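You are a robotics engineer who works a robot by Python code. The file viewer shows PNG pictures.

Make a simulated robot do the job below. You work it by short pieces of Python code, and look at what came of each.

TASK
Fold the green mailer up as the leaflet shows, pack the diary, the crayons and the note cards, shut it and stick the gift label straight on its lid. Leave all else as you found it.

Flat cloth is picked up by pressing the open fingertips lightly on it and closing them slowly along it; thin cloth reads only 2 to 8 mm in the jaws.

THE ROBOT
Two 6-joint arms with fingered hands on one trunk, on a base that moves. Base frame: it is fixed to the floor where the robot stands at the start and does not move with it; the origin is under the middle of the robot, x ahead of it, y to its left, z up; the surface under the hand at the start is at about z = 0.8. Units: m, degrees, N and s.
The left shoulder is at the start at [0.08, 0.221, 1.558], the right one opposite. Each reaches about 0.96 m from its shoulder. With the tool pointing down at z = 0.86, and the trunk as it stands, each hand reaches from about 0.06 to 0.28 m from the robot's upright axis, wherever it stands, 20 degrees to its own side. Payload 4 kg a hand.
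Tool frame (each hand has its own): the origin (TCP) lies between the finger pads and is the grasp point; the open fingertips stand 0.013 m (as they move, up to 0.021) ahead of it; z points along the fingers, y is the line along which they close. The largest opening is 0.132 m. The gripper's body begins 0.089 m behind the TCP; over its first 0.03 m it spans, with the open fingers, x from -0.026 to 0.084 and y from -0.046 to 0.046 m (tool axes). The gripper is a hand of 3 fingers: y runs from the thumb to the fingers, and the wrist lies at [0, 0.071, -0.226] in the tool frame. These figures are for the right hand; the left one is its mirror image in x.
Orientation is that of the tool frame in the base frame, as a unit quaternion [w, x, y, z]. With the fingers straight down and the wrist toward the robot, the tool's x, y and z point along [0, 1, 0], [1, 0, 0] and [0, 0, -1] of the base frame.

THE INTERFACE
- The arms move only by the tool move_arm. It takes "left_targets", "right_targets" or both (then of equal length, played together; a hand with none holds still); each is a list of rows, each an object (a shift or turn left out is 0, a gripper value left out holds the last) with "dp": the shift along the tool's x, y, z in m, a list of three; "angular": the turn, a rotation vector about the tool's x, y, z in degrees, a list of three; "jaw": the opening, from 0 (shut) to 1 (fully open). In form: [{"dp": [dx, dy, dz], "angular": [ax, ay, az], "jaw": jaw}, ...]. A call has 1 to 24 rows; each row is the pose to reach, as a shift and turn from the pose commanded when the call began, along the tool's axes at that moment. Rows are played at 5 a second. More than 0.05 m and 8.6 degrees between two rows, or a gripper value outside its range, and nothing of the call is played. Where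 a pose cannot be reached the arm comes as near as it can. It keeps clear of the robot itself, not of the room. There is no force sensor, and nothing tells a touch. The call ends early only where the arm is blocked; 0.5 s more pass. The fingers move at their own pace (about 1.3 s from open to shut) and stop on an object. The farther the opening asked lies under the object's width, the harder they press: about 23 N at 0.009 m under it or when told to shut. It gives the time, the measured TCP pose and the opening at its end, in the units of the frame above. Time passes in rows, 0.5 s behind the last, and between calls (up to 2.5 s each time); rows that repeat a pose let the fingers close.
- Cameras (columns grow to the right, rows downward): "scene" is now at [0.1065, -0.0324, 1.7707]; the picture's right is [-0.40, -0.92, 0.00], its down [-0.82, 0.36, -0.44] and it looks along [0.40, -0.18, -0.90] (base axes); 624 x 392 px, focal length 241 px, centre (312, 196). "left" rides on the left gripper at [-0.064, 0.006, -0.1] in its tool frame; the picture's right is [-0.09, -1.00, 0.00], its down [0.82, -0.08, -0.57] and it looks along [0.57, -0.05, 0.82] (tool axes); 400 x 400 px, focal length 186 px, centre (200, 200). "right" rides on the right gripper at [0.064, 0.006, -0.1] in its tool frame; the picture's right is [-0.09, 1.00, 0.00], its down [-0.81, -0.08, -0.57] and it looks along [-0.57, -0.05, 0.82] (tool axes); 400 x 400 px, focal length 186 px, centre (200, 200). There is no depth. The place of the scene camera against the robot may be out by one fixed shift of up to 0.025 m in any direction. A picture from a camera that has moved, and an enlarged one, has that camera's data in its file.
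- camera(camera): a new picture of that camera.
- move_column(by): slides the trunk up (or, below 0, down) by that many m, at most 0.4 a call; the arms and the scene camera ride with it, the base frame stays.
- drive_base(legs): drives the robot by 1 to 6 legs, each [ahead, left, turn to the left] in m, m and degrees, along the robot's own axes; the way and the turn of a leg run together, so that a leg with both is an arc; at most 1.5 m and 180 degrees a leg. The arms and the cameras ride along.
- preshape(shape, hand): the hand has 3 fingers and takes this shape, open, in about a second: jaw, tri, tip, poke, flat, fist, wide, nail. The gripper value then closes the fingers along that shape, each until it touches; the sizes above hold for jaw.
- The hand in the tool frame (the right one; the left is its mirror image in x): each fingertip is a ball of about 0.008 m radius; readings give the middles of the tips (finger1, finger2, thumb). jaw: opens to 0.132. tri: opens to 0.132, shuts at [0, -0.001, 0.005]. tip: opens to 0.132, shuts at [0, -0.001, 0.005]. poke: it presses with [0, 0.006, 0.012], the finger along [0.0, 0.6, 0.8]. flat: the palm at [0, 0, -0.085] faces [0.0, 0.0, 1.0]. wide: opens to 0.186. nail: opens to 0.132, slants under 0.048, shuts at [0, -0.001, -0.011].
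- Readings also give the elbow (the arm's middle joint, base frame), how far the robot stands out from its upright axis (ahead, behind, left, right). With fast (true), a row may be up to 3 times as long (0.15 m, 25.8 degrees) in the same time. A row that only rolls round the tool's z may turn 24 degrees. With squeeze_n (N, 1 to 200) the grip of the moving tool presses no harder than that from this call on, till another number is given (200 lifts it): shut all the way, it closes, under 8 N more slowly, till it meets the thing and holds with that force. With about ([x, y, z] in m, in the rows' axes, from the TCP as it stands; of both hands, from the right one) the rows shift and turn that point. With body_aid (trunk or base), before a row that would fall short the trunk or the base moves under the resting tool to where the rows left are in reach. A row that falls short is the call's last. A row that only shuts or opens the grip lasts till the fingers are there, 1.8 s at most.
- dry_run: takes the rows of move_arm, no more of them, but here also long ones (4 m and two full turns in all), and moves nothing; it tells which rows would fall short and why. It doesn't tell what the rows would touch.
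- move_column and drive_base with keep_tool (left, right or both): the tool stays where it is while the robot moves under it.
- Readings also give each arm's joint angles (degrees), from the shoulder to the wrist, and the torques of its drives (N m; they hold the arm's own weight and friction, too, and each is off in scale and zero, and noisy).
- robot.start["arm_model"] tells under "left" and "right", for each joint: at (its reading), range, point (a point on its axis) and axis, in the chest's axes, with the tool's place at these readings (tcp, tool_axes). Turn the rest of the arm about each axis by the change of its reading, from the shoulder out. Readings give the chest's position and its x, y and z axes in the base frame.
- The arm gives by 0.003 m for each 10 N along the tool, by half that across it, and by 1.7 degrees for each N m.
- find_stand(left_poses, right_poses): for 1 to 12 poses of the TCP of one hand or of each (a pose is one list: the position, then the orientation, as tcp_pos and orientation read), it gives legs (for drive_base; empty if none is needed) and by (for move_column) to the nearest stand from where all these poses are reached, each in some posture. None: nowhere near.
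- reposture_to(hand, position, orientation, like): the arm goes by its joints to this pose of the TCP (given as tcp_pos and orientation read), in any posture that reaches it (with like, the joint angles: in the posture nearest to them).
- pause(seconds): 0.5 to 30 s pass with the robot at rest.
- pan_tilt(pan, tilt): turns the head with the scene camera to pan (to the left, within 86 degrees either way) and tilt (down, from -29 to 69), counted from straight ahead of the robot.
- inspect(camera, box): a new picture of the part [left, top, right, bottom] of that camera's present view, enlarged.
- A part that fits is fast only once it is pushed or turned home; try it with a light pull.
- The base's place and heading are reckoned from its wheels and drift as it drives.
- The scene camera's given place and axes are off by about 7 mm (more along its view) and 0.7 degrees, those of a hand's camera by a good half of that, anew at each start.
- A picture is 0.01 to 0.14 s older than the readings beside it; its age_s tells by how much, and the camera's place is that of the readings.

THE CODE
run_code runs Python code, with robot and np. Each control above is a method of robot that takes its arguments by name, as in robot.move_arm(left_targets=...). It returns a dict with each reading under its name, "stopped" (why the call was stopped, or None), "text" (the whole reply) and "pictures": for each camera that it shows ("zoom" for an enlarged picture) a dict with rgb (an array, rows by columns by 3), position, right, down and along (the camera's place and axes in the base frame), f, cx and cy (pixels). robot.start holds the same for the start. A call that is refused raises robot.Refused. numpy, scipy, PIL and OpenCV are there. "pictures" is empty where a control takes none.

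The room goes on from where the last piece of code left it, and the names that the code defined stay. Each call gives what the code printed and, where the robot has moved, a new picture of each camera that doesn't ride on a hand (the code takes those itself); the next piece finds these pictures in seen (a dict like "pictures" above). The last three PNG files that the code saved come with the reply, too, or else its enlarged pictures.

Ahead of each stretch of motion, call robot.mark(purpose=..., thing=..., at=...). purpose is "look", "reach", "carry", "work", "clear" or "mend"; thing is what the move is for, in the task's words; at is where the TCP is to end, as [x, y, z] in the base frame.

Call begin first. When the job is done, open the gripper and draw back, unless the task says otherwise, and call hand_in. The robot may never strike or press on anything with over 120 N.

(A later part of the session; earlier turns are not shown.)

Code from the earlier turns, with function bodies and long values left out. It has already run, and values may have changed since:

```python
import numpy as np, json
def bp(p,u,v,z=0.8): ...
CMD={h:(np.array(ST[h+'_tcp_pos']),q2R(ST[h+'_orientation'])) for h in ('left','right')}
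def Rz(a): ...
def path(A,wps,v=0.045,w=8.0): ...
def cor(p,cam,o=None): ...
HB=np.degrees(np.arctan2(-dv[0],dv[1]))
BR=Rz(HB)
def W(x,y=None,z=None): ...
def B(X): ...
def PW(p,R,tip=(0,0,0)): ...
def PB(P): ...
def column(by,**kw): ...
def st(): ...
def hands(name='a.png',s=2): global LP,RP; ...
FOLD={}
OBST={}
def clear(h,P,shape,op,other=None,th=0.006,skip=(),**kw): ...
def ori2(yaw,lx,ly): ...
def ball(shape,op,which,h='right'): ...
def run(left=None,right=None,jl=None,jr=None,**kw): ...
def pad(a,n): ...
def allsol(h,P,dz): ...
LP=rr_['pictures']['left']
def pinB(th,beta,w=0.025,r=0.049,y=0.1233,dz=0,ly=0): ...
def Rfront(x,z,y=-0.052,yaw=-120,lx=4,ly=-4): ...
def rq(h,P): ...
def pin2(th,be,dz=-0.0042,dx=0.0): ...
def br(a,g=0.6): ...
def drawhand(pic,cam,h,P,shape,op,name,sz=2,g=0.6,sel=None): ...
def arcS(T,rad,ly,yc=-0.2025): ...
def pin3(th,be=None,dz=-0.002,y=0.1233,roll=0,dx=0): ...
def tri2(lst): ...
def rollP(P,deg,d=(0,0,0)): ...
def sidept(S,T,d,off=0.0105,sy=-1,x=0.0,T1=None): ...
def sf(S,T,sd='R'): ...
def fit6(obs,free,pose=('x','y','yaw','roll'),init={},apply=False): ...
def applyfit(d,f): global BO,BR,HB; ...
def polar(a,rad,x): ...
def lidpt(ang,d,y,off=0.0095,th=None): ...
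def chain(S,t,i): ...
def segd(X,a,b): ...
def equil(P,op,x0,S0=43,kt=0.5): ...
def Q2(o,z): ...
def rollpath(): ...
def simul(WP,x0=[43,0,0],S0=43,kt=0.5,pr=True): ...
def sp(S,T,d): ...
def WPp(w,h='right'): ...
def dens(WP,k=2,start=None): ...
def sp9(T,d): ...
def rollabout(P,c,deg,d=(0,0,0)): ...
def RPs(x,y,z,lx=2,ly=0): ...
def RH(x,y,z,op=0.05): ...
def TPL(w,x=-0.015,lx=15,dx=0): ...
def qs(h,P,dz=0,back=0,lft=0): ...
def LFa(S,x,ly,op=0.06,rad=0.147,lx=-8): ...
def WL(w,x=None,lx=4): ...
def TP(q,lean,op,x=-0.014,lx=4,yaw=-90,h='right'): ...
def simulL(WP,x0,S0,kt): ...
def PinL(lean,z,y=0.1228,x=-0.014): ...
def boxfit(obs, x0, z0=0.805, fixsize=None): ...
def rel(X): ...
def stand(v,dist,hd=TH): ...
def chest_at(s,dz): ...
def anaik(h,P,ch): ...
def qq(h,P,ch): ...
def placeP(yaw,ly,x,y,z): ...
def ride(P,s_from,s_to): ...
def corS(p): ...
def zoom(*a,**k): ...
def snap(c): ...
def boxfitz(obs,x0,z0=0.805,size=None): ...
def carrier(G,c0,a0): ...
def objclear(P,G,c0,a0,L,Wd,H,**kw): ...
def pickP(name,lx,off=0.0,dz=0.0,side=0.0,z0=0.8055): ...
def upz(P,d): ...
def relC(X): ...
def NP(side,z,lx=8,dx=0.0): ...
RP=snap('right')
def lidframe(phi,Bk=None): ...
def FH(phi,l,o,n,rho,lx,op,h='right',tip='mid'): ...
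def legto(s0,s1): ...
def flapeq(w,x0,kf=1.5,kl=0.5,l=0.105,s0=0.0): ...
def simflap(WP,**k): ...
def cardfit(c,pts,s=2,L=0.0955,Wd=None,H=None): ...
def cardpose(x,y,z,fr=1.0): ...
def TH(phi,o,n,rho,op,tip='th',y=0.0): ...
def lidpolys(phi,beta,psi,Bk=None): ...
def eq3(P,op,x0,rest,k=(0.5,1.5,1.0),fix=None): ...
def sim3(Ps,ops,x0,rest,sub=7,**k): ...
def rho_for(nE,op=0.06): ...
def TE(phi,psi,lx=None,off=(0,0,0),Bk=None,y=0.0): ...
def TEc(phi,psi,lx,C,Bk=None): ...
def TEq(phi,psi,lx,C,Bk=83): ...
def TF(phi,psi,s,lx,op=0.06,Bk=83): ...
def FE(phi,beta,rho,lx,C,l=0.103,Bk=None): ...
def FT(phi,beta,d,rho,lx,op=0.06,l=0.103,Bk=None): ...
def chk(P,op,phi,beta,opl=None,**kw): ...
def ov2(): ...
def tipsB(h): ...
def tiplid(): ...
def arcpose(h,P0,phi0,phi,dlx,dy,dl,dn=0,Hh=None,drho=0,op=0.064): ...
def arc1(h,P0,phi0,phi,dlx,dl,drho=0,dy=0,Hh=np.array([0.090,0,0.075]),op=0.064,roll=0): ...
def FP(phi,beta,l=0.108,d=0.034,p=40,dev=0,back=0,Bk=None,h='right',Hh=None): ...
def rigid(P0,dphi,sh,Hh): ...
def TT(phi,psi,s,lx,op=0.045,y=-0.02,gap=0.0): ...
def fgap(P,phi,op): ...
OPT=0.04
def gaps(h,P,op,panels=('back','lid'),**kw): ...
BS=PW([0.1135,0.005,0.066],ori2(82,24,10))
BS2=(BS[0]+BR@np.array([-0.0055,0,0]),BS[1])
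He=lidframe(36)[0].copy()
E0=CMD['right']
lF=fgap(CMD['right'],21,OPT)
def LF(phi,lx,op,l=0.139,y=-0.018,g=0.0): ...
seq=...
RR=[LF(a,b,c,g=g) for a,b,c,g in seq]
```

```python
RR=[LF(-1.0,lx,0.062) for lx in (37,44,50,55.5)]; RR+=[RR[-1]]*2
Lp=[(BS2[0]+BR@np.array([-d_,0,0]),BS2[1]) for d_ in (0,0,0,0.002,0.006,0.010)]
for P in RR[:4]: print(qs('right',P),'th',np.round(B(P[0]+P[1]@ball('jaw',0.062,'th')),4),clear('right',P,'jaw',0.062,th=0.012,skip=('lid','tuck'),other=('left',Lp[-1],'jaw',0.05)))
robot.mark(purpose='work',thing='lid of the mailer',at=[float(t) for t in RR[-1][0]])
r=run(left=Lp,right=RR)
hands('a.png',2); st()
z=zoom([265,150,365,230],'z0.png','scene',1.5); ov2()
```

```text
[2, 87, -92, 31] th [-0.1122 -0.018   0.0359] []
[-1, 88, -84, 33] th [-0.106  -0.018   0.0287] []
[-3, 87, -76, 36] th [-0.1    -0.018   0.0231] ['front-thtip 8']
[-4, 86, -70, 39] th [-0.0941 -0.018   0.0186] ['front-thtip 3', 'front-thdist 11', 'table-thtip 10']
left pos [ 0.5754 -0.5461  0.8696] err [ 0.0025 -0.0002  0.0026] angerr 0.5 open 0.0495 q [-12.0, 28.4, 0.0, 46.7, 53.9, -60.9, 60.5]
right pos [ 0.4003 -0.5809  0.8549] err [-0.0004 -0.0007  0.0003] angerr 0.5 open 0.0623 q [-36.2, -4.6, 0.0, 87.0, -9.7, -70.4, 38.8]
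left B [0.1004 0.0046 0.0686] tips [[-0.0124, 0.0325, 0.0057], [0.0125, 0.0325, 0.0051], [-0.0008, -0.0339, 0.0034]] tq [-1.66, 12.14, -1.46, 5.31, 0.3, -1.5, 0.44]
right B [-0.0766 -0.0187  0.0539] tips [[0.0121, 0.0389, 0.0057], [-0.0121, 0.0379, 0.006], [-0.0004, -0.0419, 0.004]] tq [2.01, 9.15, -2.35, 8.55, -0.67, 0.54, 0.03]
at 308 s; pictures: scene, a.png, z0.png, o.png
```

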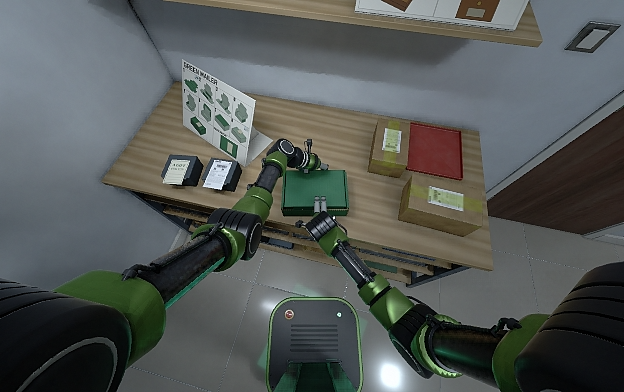

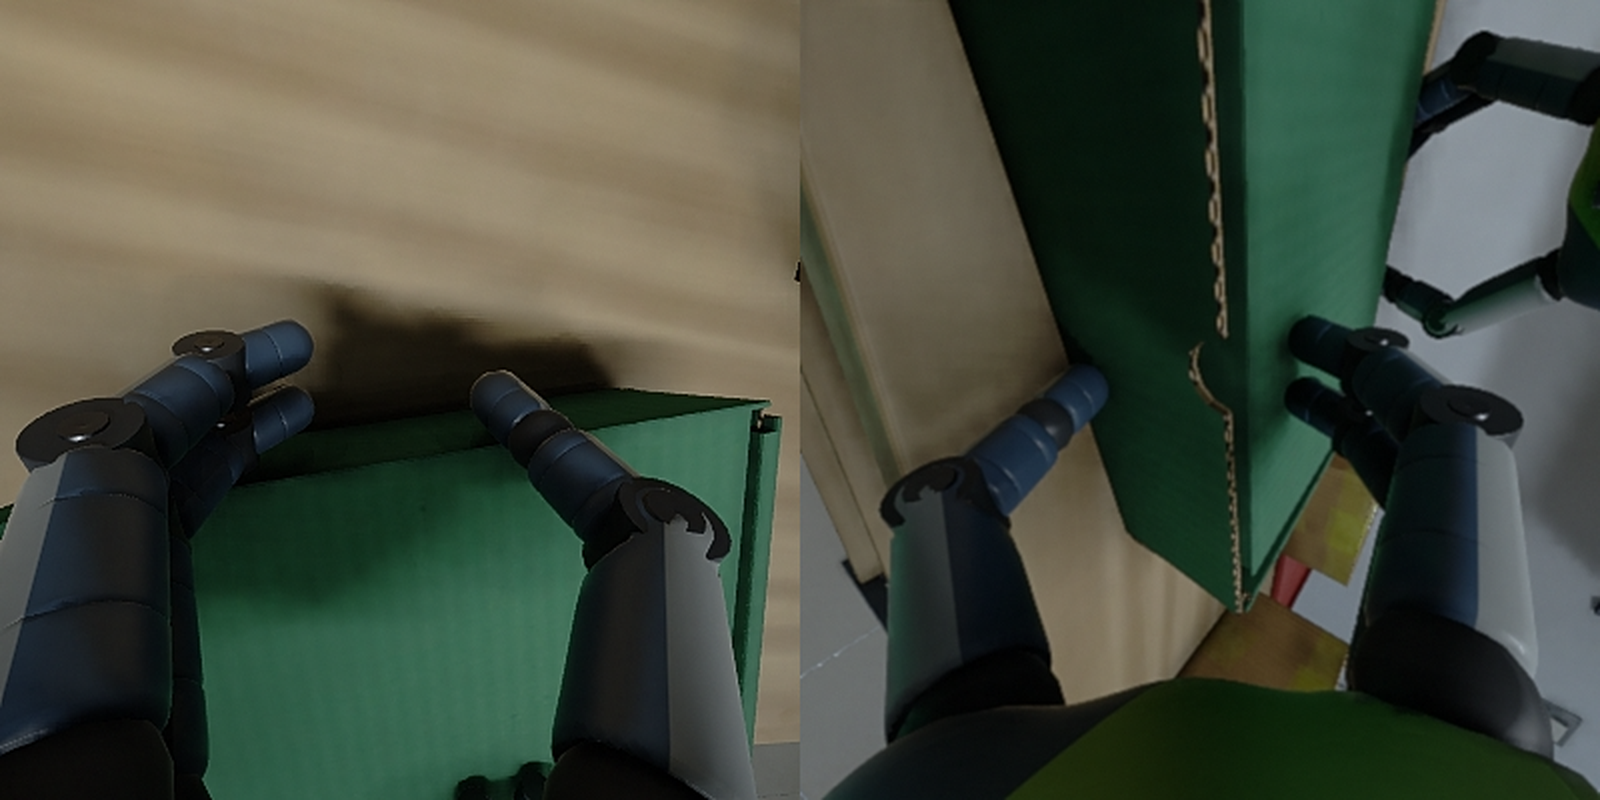

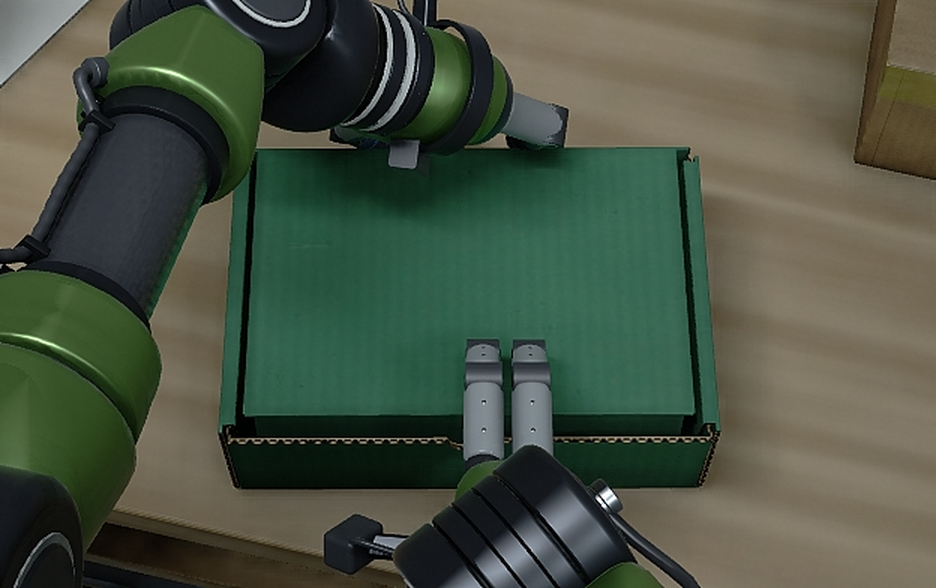

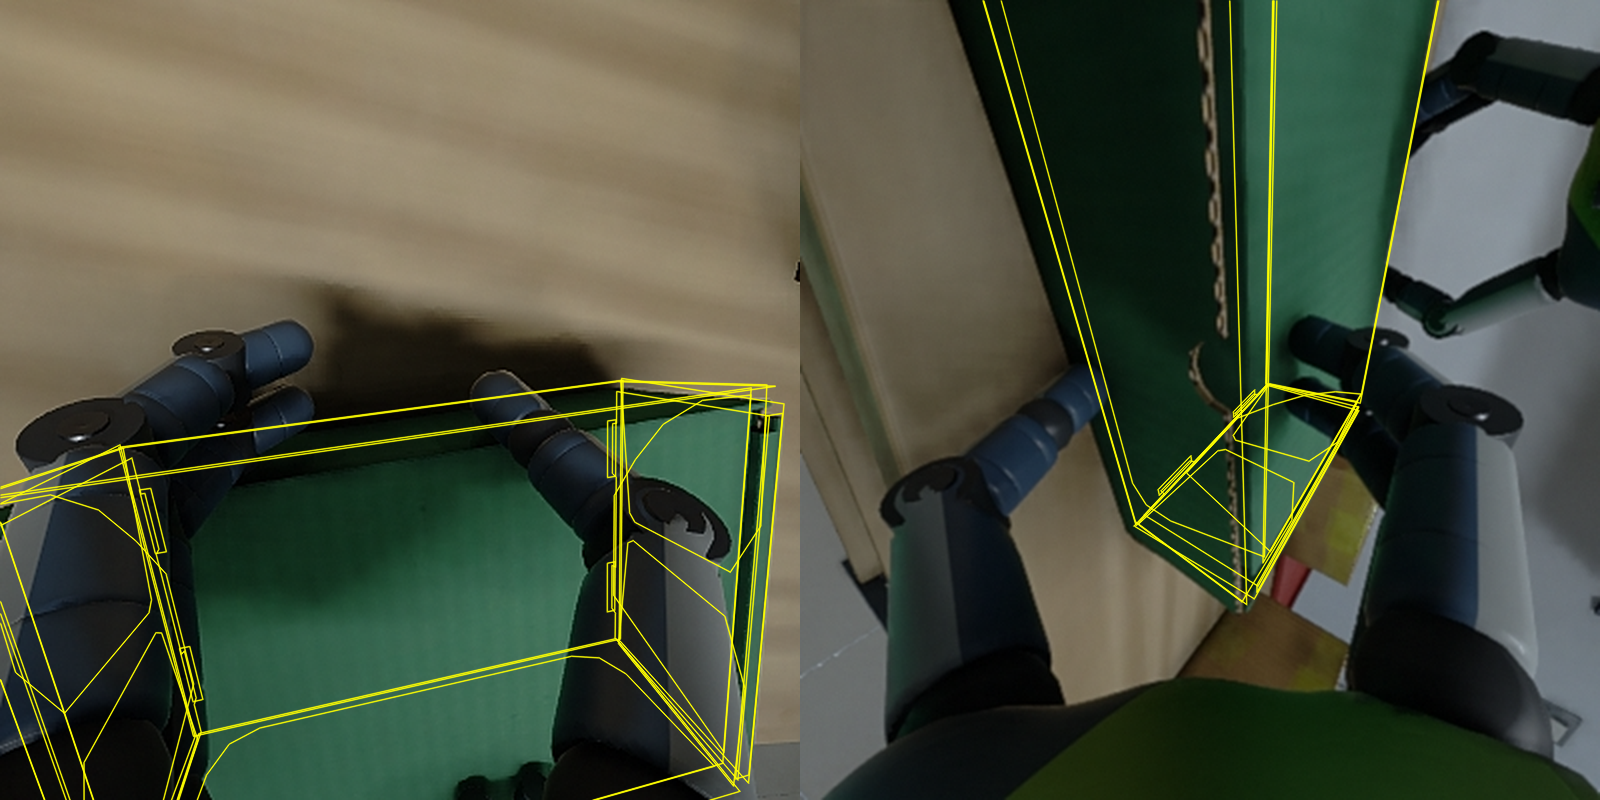

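```python
Lp=[(BS2[0]+BR@np.array([-d_,0,0]),BS2[1]) for d_ in (0.013,0.0165)]
Rq=[(CMD['right'][0]+BR@np.array([0.001,0,0.0008]),CMD['right'][1])]
r=run(left=Lp,right=Rq)
hands('a.png',2); st()
z=zoom([265,150,365,230],'z0.png','scene',1.5)
```

```text
left pos [ 0.5683 -0.5462  0.8708] err [0.0018 0.0001 0.0038] angerr 0.5 open 0.0497 q [-12.1, 26.7, 0.0, 49.7, 53.3, -61.5, 61.8]
right pos [ 0.3994 -0.5814  0.8554] err [-0.0023 -0.0013  0.    ] angerr 0.7 open 0.0628 q [-36.1, -4.5, 0.0, 87.0, -9.5, -70.8, 38.7]
left B [0.0933 0.005  0.0698] tips [[-0.0124, 0.0325, 0.0057], [0.0125, 0.0325, 0.0051], [-0.0008, -0.0339, 0.0034]] tq [-2.1, 11.84, -1.44, 5.17, 0.27, -1.67, 0.6]
right B [-0.0775 -0.0191  0.0544] tips [[0.0121, 0.0389, 0.0057], [-0.0116, 0.0386, 0.0047], [-0.0005, -0.0408, 0.0051]] tq [2.68, 12.12, -2.9, 9.52, -1.04, 1.05, -0.01]
at 309 s; pictures: scene, a.png, z0.png
```

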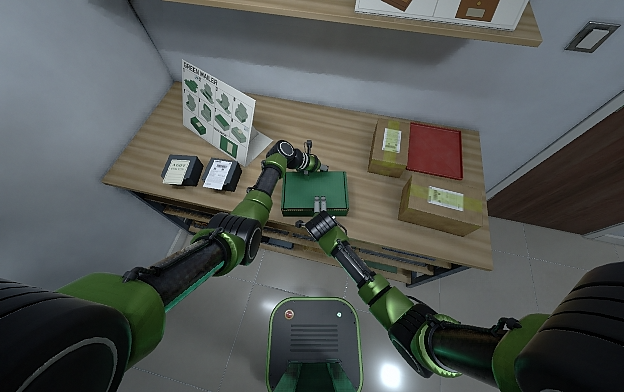

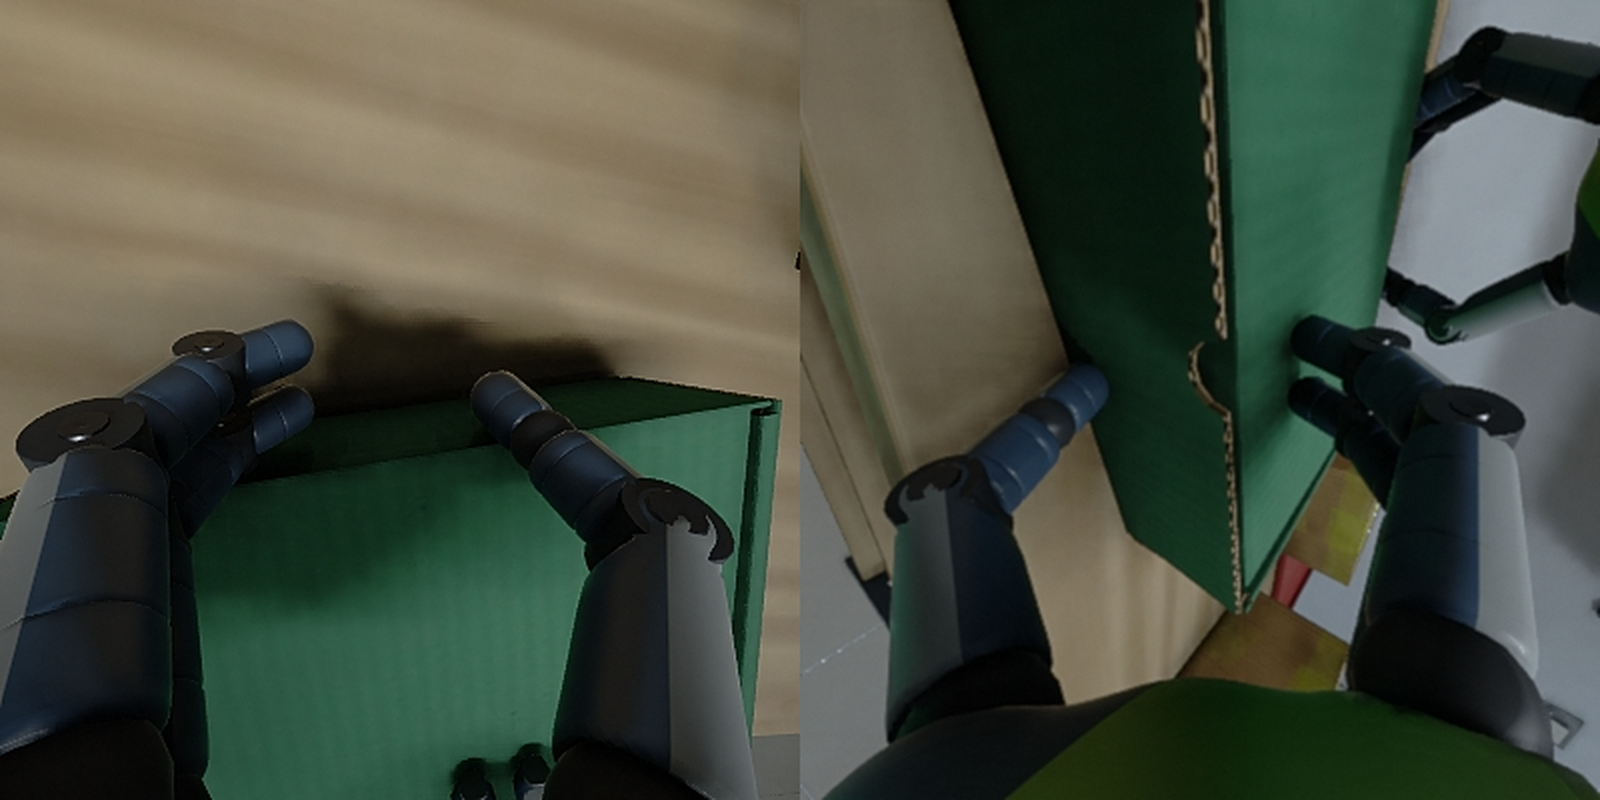

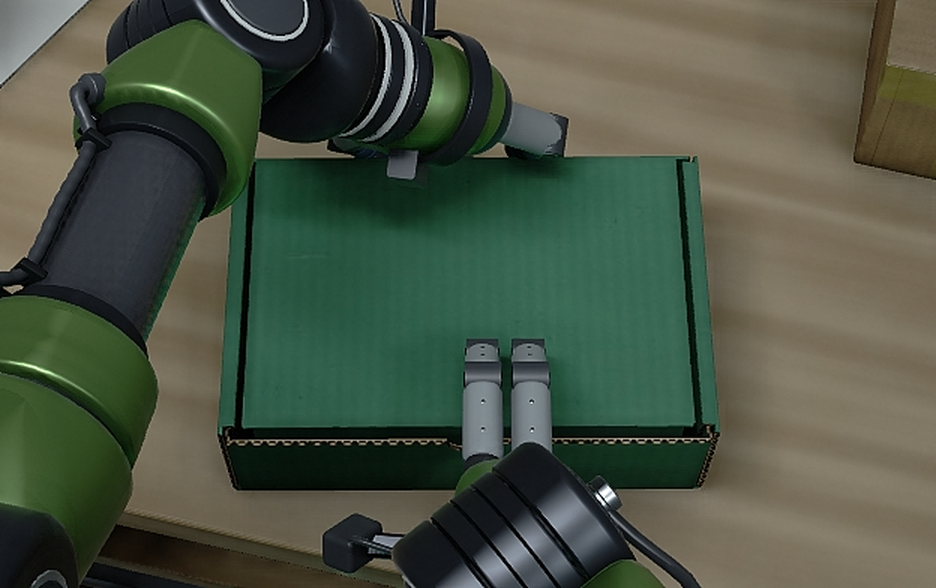

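```python
zl=zoom([150,145,215,195],'l.png','scene',2)
zf=zoom([210,122,250,166],'b.png','scene',2)
```

```text
at 309 s; pictures: l.png, b.png
```

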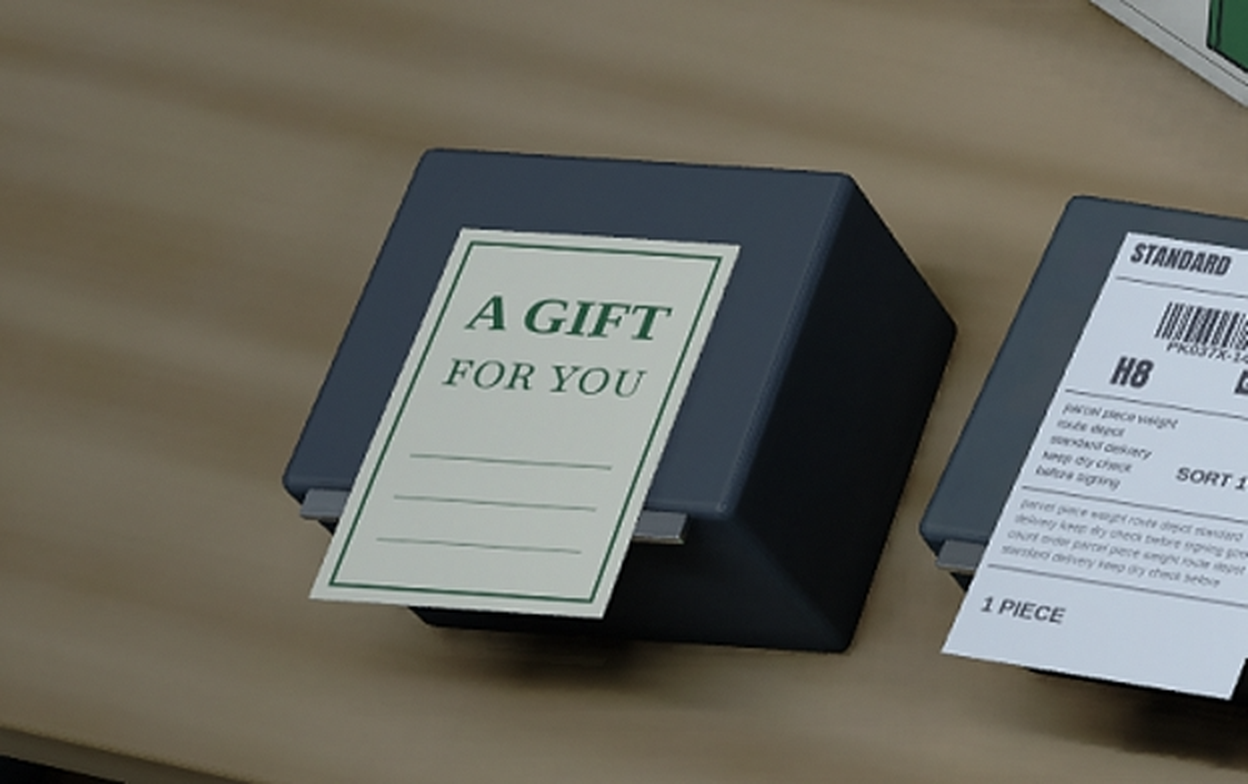

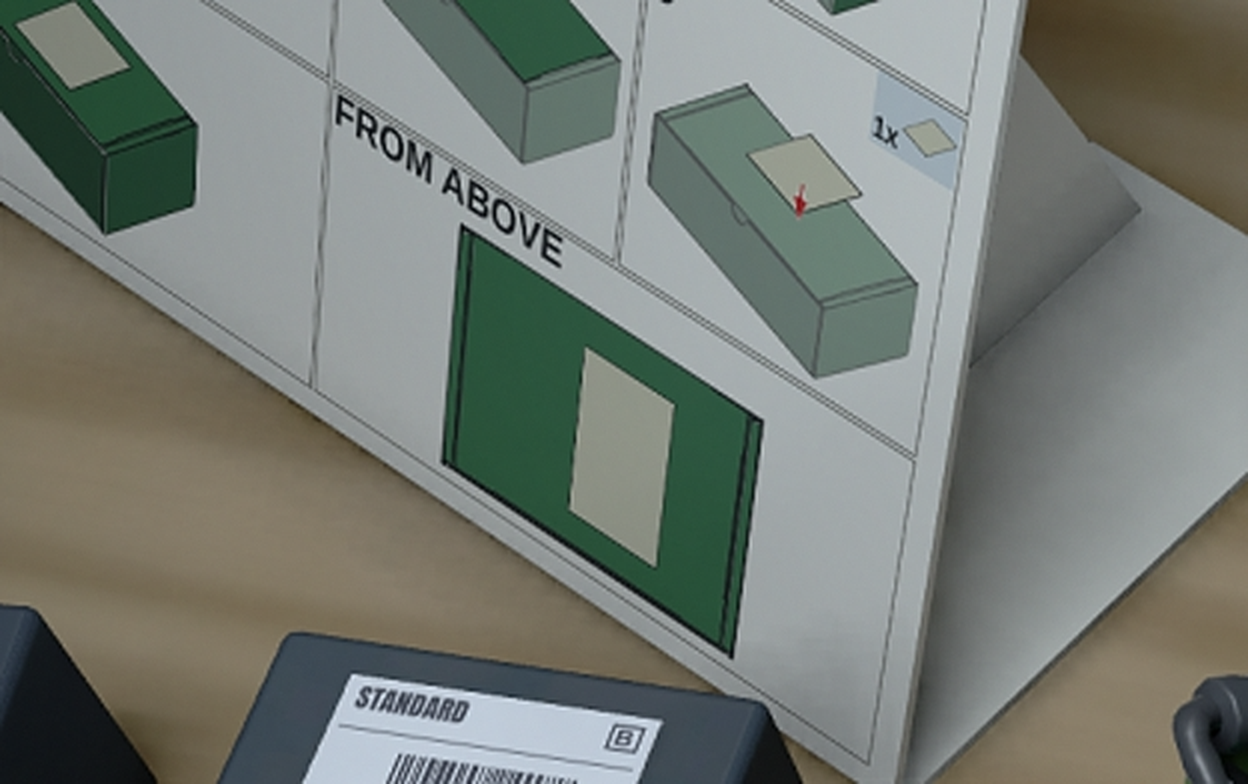

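```python
import cv2
src=np.float32([(462,225),(765,420),(733,659),(443,463)]); dst=np.float32([(0.0830,0.1275),(0.0830,-0.1275),(-0.0830,-0.1275),(-0.0830,0.1275)])
Hm=cv2.getPerspectiveTransform(src,dst)
lab=cv2.perspectiveTransform(np.float32([[(586,347),(674,405),(656,567),(569,510)]]),Hm)[0]; print(np.round(lab,4),lab.mean(0))
c=cor(zl,'scene')
pts=[(462,229),(740,246),(602,618),(310,597)]
for zt in (0.865,0.873,0.881):
    X=np.array([bp(c,u_/2,v_/2,zt) for u_,v_ in pts]); e=[X[(i+1)%4]-X[i] for i in range(4)]
    print(zt,np.round(X.mean(0),4),[round(np.linalg.norm(q),4) for q in e],[round(np.degrees(np.arctan2(q[1],q[0])),1) for q in e])
for nm_,(u_,v_),(u2,v2) in (('front right',(735,520),(848,651)),('back right',(850,176),(957,328))):
    b=bp(c,u2/2,v2/2,0.801)
    best=min(np.arange(0.84,0.90,0.001),key=lambda zz:np.linalg.norm(bp(c,u_/2,v_/2,zz)[:2]-b[:2])); print(nm_,np.round(b,3),best)
print('bar',[np.round(bp(c,u_/2,v_/2,0.873),4) for u_,v_ in [(301,515),(683,540),(686,515)]])
print('disp top',[np.round(bp(c,u_/2,v_/2,0.873),4) for u_,v_ in [(425,148),(850,174),(735,520),(283,485)]])
```

```text
[[ 0.0564  0.0173]
 [ 0.0558 -0.0569]
 [-0.0564 -0.0578]
 [-0.0573  0.0176]] [-0.0004 -0.0199]
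0.865 [0.5209 0.0195 0.865 ] [np.float64(0.0771), np.float64(0.1168), np.float64(0.0771), np.float64(0.1162)] [np.float64(-90.2), np.float64(-179.7), np.float64(89.4), np.float64(0.3)]
0.873 [0.516  0.0137 0.873 ] [np.float64(0.0764), np.float64(0.1157), np.float64(0.0763), np.float64(0.1151)] [np.float64(-90.2), np.float64(-179.7), np.float64(89.4), np.float64(0.3)]
0.881 [0.5111 0.0079 0.881 ] [np.float64(0.0757), np.float64(0.1146), np.float64(0.0756), np.float64(0.114)] [np.float64(-90.2), np.float64(-179.7), np.float64(89.4), np.float64(0.3)]
front right [ 0.491 -0.047  0.801] 0.869
back right [ 0.599 -0.047  0.801] 0.873
bar [array([0.4825, 0.0627, 0.873 ]), array([ 0.4821, -0.038 ,  0.873 ]), array([ 0.4896, -0.0364,  0.873 ])]
disp top [array([0.5996, 0.0715, 0.873 ]), array([ 0.5991, -0.0466,  0.873 ]), array([ 0.489 , -0.0495,  0.873 ]), array([0.4911, 0.0707, 0.873 ])]
at 309 s; pictures: none, as the robot has not moved
```

```python
BO=W([-0.007,0,0]); FOLD.update(Bk=90,lid=91,tuck=88)
pl,Rl=PB(CMD['left']); print(pl)
La=PW(pl+[0.016,0.004,0.012],Rl); Lb=PW([0.112,0.06,0.125],ori2(72,30,12)); Lc=PW([0.05,0.17,0.15],ori2(55,42,10))
LL=path(CMD['left'],[La,Lb,Lc],v=0.042,w=8.4)
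pr,Rr=PB(CMD['right'])
Ra=PW(pr+[-0.005,0,0.006],Rr); Rb=PW(pr+[-0.008,0,0.02],Rr)
RR=[CMD['right'],Ra,Rb]
for i,P in enumerate(LL): print(np.round(PB(P)[0],3),qs('left',P),clear('left',P,'jaw',0.05,th=0.01,other=('right',Rb,'jaw',0.062)))
robot.mark(purpose='clear',thing='lid of the mailer',at=[float(t) for t in Rb[0]])
r=run(left=LL,right=RR)
hands('a.png',2); st()
z=zoom([265,150,365,230],'z0.png','scene',1.5); ov2()
```

```text
[0.0985 0.005  0.066 ]
[0.114 0.009 0.078] [31, 44, -62, 60] []
[0.113 0.034 0.102] [27, 55, -69, 58] []
[0.112 0.06  0.125] [24, 62, -76, 54] []
[0.096 0.087 0.131] [20, 70, -80, 50] []
[0.081 0.115 0.138] [16, 77, -83, 45] []
[0.066 0.143 0.144] [12, 83, -86, 39] []
[0.05 0.17 0.15] [9, 87, -89, 33] []
left pos [ 0.5065 -0.384   0.9515] err [-0.0008  0.0008  0.0005] angerr 0.3 open 0.0501 q [6.1, 7.7, 0.0, 88.9, 42.0, -89.2, 32.9]
right pos [ 0.3946 -0.5802  0.8761] err [0.0009 0.0004 0.0007] angerr 0.1 open 0.0618 q [-36.9, -5.9, 0.0, 91.9, -9.8, -73.7, 39.1]
left B [0.0493 0.1709 0.1505] tips [[-0.0124, 0.0325, 0.0057], [0.0125, 0.0325, 0.0051], [-0.0008, -0.0339, 0.0034]] tq [-0.56, 11.55, -1.43, 9.62, 0.58, 0.38, 0.06]
right B [-0.0752 -0.0176  0.0751] tips [[0.0121, 0.0389, 0.0057], [-0.0116, 0.0386, 0.0047], [-0.0002, -0.0392, 0.0047]] tq [1.19, 8.79, -3.05, 8.79, -0.5, 0.31, 0.07]
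at 311 s; pictures: scene, a.png, z0.png, o.png
```

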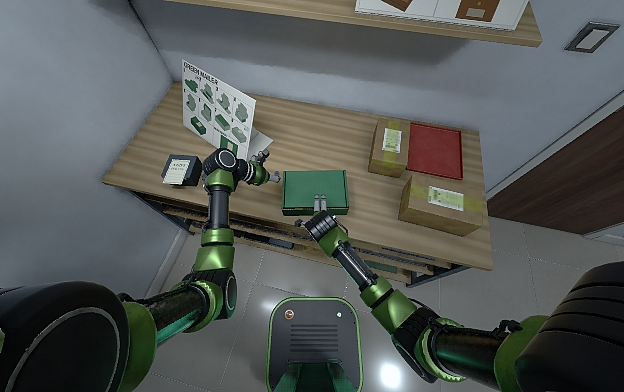

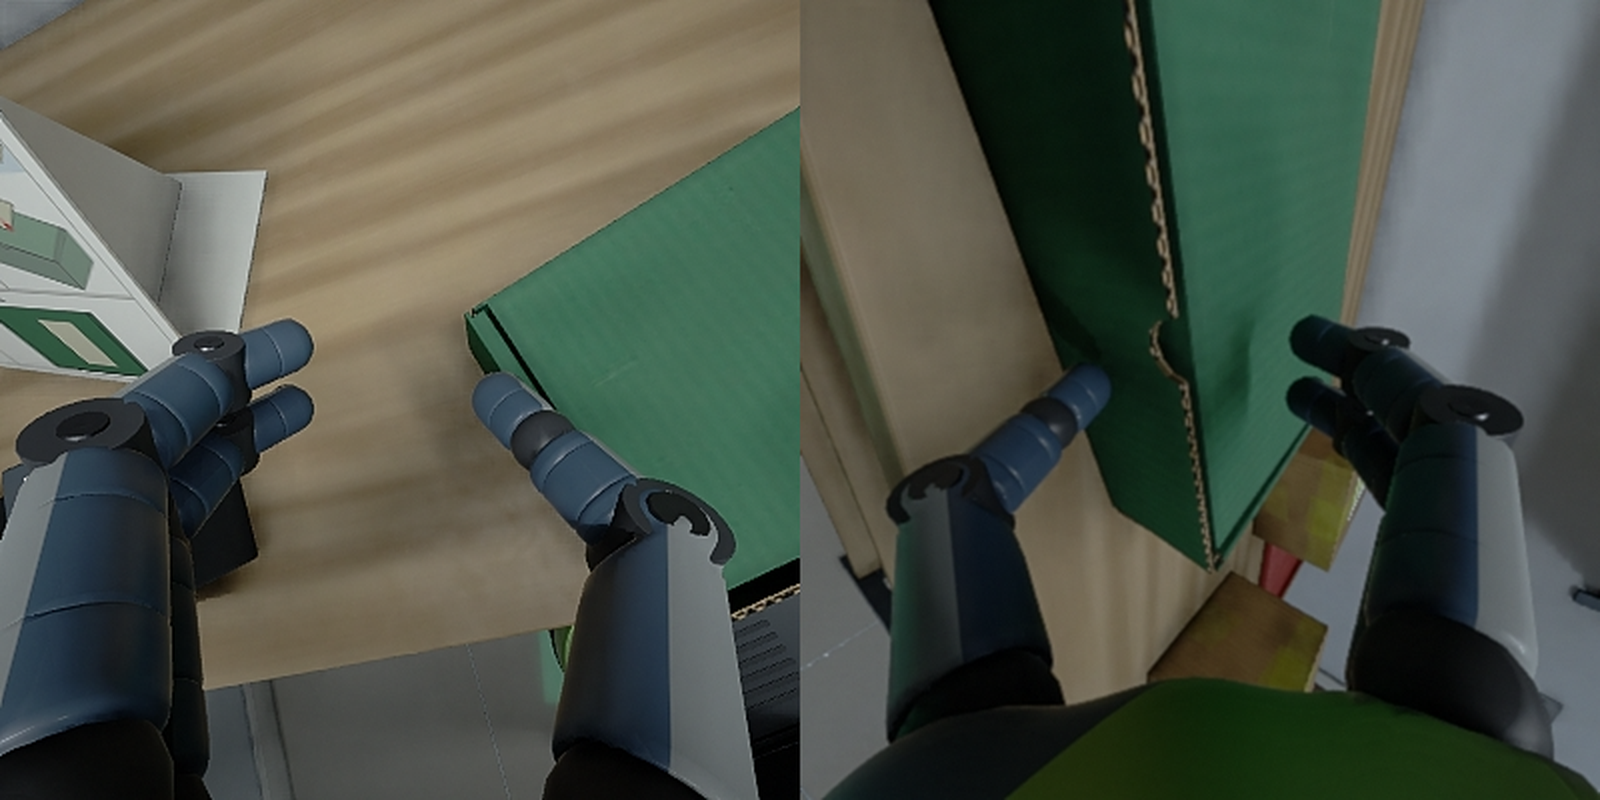

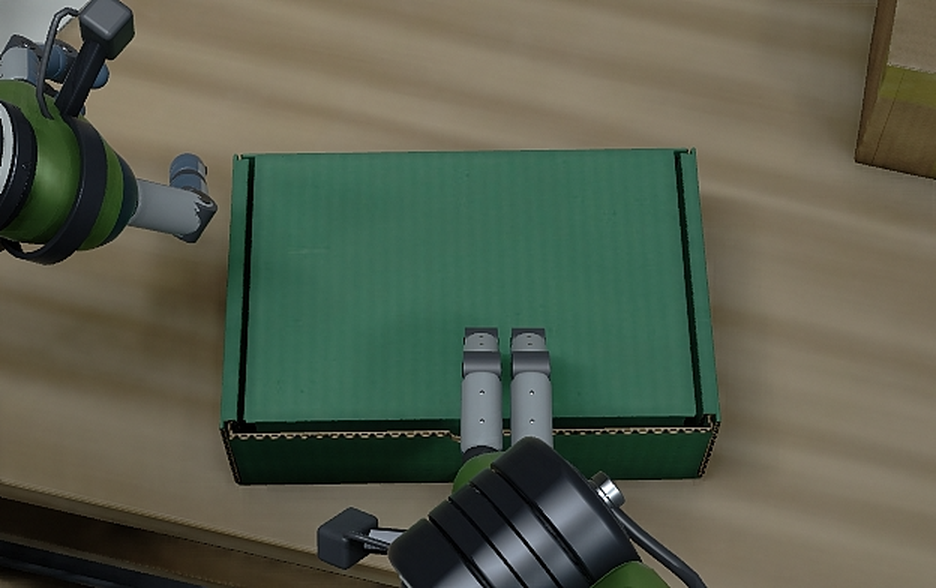

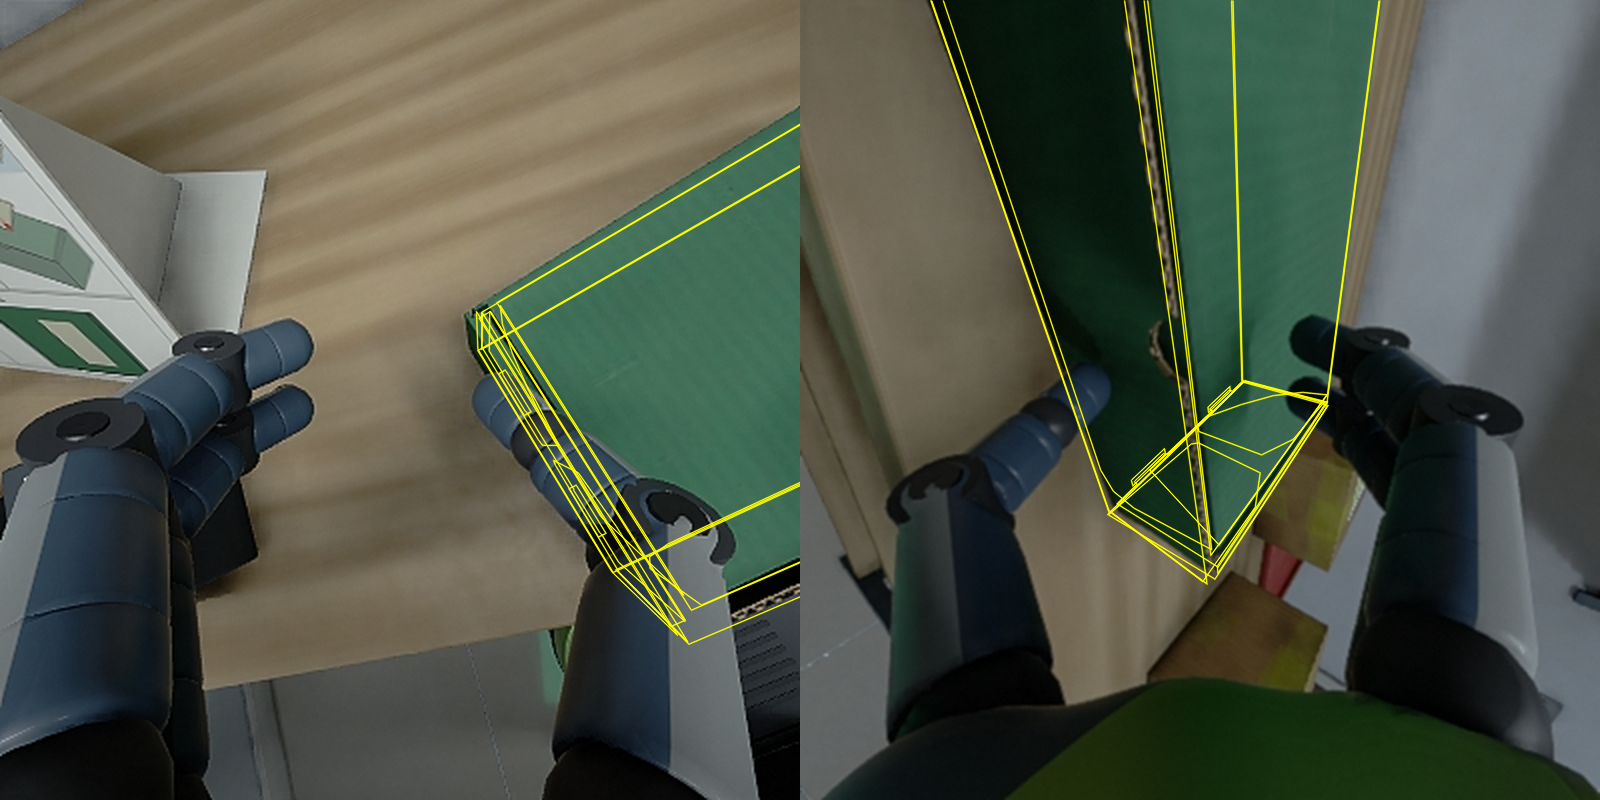

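```python
obs=[(z,'scene',1.5,[('lid',.3167,.1145,248,421),('lid',.3167,-.1145,695,416),('lid',.1567,.1145,255,155),('lid',.1567,-.1145,674,149),('front',-.1567,.1233,230,435),('front',-.1567,-.1233,712,429),('base',-.0815,.1233,243,484),('base',-.0815,-.1233,698,477)]),
 (LP,'left',2,[('lid',.1567,.1145,491,305)]),
 (RP,'right',2,[('front',-.1567,-.1233,411,569),('base',-.0815,-.1233,313,506)])]
d,f=fit6(obs,['Bk','lid','F'],pose=('x','y','yaw'))
applyfit(d,f); print(BO,HB,180-FOLD['Bk']-FOLD['lid']); ov2()
def LG(x,z_,lx,y=0.0128,yaw=0.2):
    R=Rz(yaw)@ori2(0,lx,0); return (np.array([x,y,z_])-R@np.array([0,0,0.004]),R)
for lx in (75,82,88):
    print(lx,[qs('left',LG(x,0.874,lx)) for x in (0.42,0.47)],[qs('left',LG(0.47,0.874,lx),dz) for dz in (-0.05,-0.1)])
for a in (15,24): print(qs('left',PW([-0.04,-0.02,0.115],ori2(0,90-a,0))))
for lx,ly in ((10,0),(20,0),(15,-15)): print(qs('right',PW([0.045,-0.02,0.09],ori2(-90,lx,ly))),qs('right',PW([0.045,-0.02,0.09],ori2(-45,lx,ly))))
```

```text
{'x': 4.2, 'y': 0.3, 'yaw': 1.2} {'Bk': 88.5, 'lid': 92.3, 'F': 86.5}
[-0.1, 0.2, -0.5, -0.3, 2.0, 1.5, -1.2, 1.9, -0.3, 0.3, 0.6, 0.1, 1.0, 0.9, -1.7, 1.4, -1.0, -3.4, 3.0, 0.6, 2.3, -1.1]
[ 0.4727 -0.5571  0.801 ] 4.945154301378601 -0.735777246677614
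75 [[18, 51, -54, -73], [26, 40, -48, -72]] [[20, 57, -58, -63], [18, 69, -66, -58]]
82 [[20, 44, -49, -85], [29, 29, -42, -88]] [[20, 52, -52, -73], [17, 66, -60, -65]]
88 [[23, 33, -46, -99], None] [[22, 46, -48, -83], [17, 62, -56, -72]]
[-2, 84, -59, 54]
[0, 87, -68, 46]
[23, 63, -71, 92] [35, 46, -93, 55]
[17, 71, -64, 87] [26, 60, -89, 54]
[20, 63, -71, 76] [30, 51, -93, 42]
at 311 s; pictures: o.png
```

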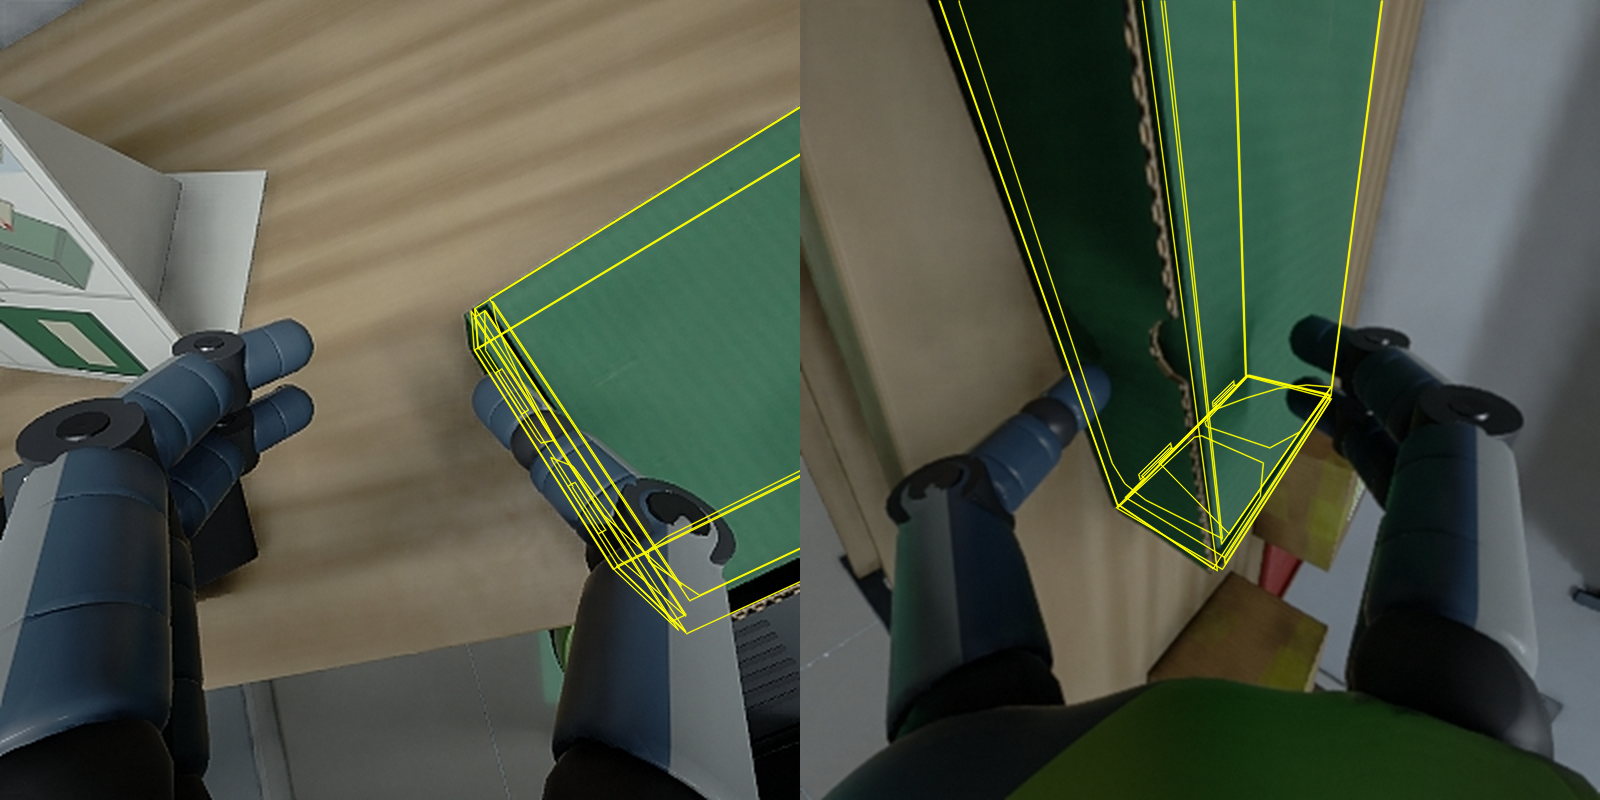

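```python
c=cor(zl,'scene'); q1,q2_=[bp(c,u_/2,v_/2,0.873) for u_,v_ in [(944,652),(1230,698)]]; print(q1,q2_)
def rect(x0,x1,y0,y1,z_): return np.array([(x0,y0,z_),(x1,y0,z_),(x1,y1,z_),(x0,y1,z_),(x0,y0,z_)])
OBST['disp1']=[rect(0.482,0.60,-0.05,0.072,0.873)]; OBST['lab2']=[rect(min(q1[0],q2_[0]),0.6,q2_[1]-0.02,q1[1]+0.02,0.873)]
print(type(OBST['disp']),np.array(OBST['disp']).shape)
Gpre=LG(0.432,0.876,84)
M1=(np.array([0.44,-0.24,0.975]),Rz(2)@ori2(32,58,5)); M2=(np.array([0.41,-0.07,0.93]),Rz(0)@ori2(8,76,0))
robot.mark(purpose='reach',thing='gift label',at=[float(t) for t in LG(0.470,0.874,84)[0]])
r=column(-0.05,keep_tool='both')
LL=path(CMD['left'],[M1,M2,Gpre],v=0.048,w=8.4)
for P in LL: print(np.round(P[0],3),qs('left',P),clear('left',P,'jaw',0.03,th=0.012))
```

```text
[ 0.4543 -0.1143  0.873 ] [ 0.4464 -0.1897  0.873 ]
<class 'list'> (5, 5, 3)
left [-0.0009  0.0008  0.0009]
right [0.0004 0.0002 0.0009]
[ 0.49  -0.349  0.957] [6, 100, -97, 30] []
[ 0.474 -0.312  0.963] [3, 104, -98, 20] []
[ 0.457 -0.276  0.969] [1, 106, -99, 9] []
[ 0.44  -0.24   0.975] [-1, 108, -99, -2] []
[ 0.432 -0.198  0.964] [-1, 106, -93, -14] []
[ 0.425 -0.155  0.952] [-1, 102, -88, -26] []
[ 0.418 -0.112  0.941] [0, 96, -81, -38] []
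[ 0.41 -0.07  0.93] [2, 89, -74, -51] []
[ 0.416 -0.042  0.912] [6, 81, -68, -58] []
[ 0.422 -0.015  0.894] [10, 70, -62, -67] []
[0.428 0.013 0.876] [16, 58, -55, -77] []
at 312 s; pictures: scene
```

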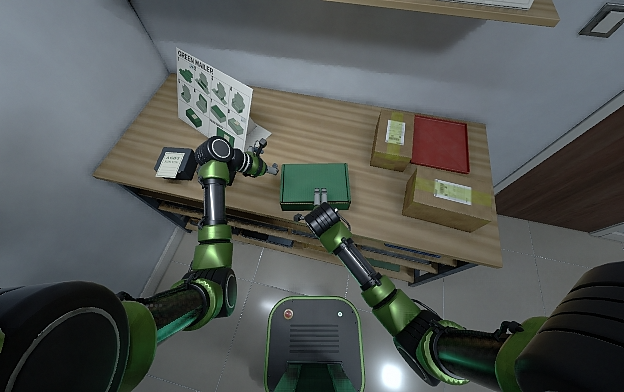

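```python
r=run(left=LL,jl=0.028/0.132)
hands('a.png',2); st()
zl2=zoom([140,135,205,190],'l.png','scene',2)
zh=zoom([130,70,290,230],'b.png','left',2)
```

```text
left pos [0.4259 0.0151 0.8758] err [-0.0021  0.0023 -0.0006] angerr 0.3 open 0.0274 q [53.2, 16.0, 0.0, 57.8, 44.9, -56.0, -77.2]
left B [0.0027 0.5741 0.0748] tips [[-0.0115, 0.0224, 0.0056], [0.0121, 0.0216, 0.0063], [0.0007, -0.0232, 0.0034]] tq [-1.35, 15.22, -1.57, 8.09, 0.68, 0.1, 0.11]
right B [-0.0798 -0.0164  0.0738] tips [[0.0121, 0.0389, 0.0057], [-0.0116, 0.0386, 0.0047], [-0.0002, -0.0392, 0.0047]] tq [0.91, 9.3, -2.74, 8.45, -0.56, 0.23, 0.04]
at 315 s; pictures: scene, a.png, l.png, b.png
```

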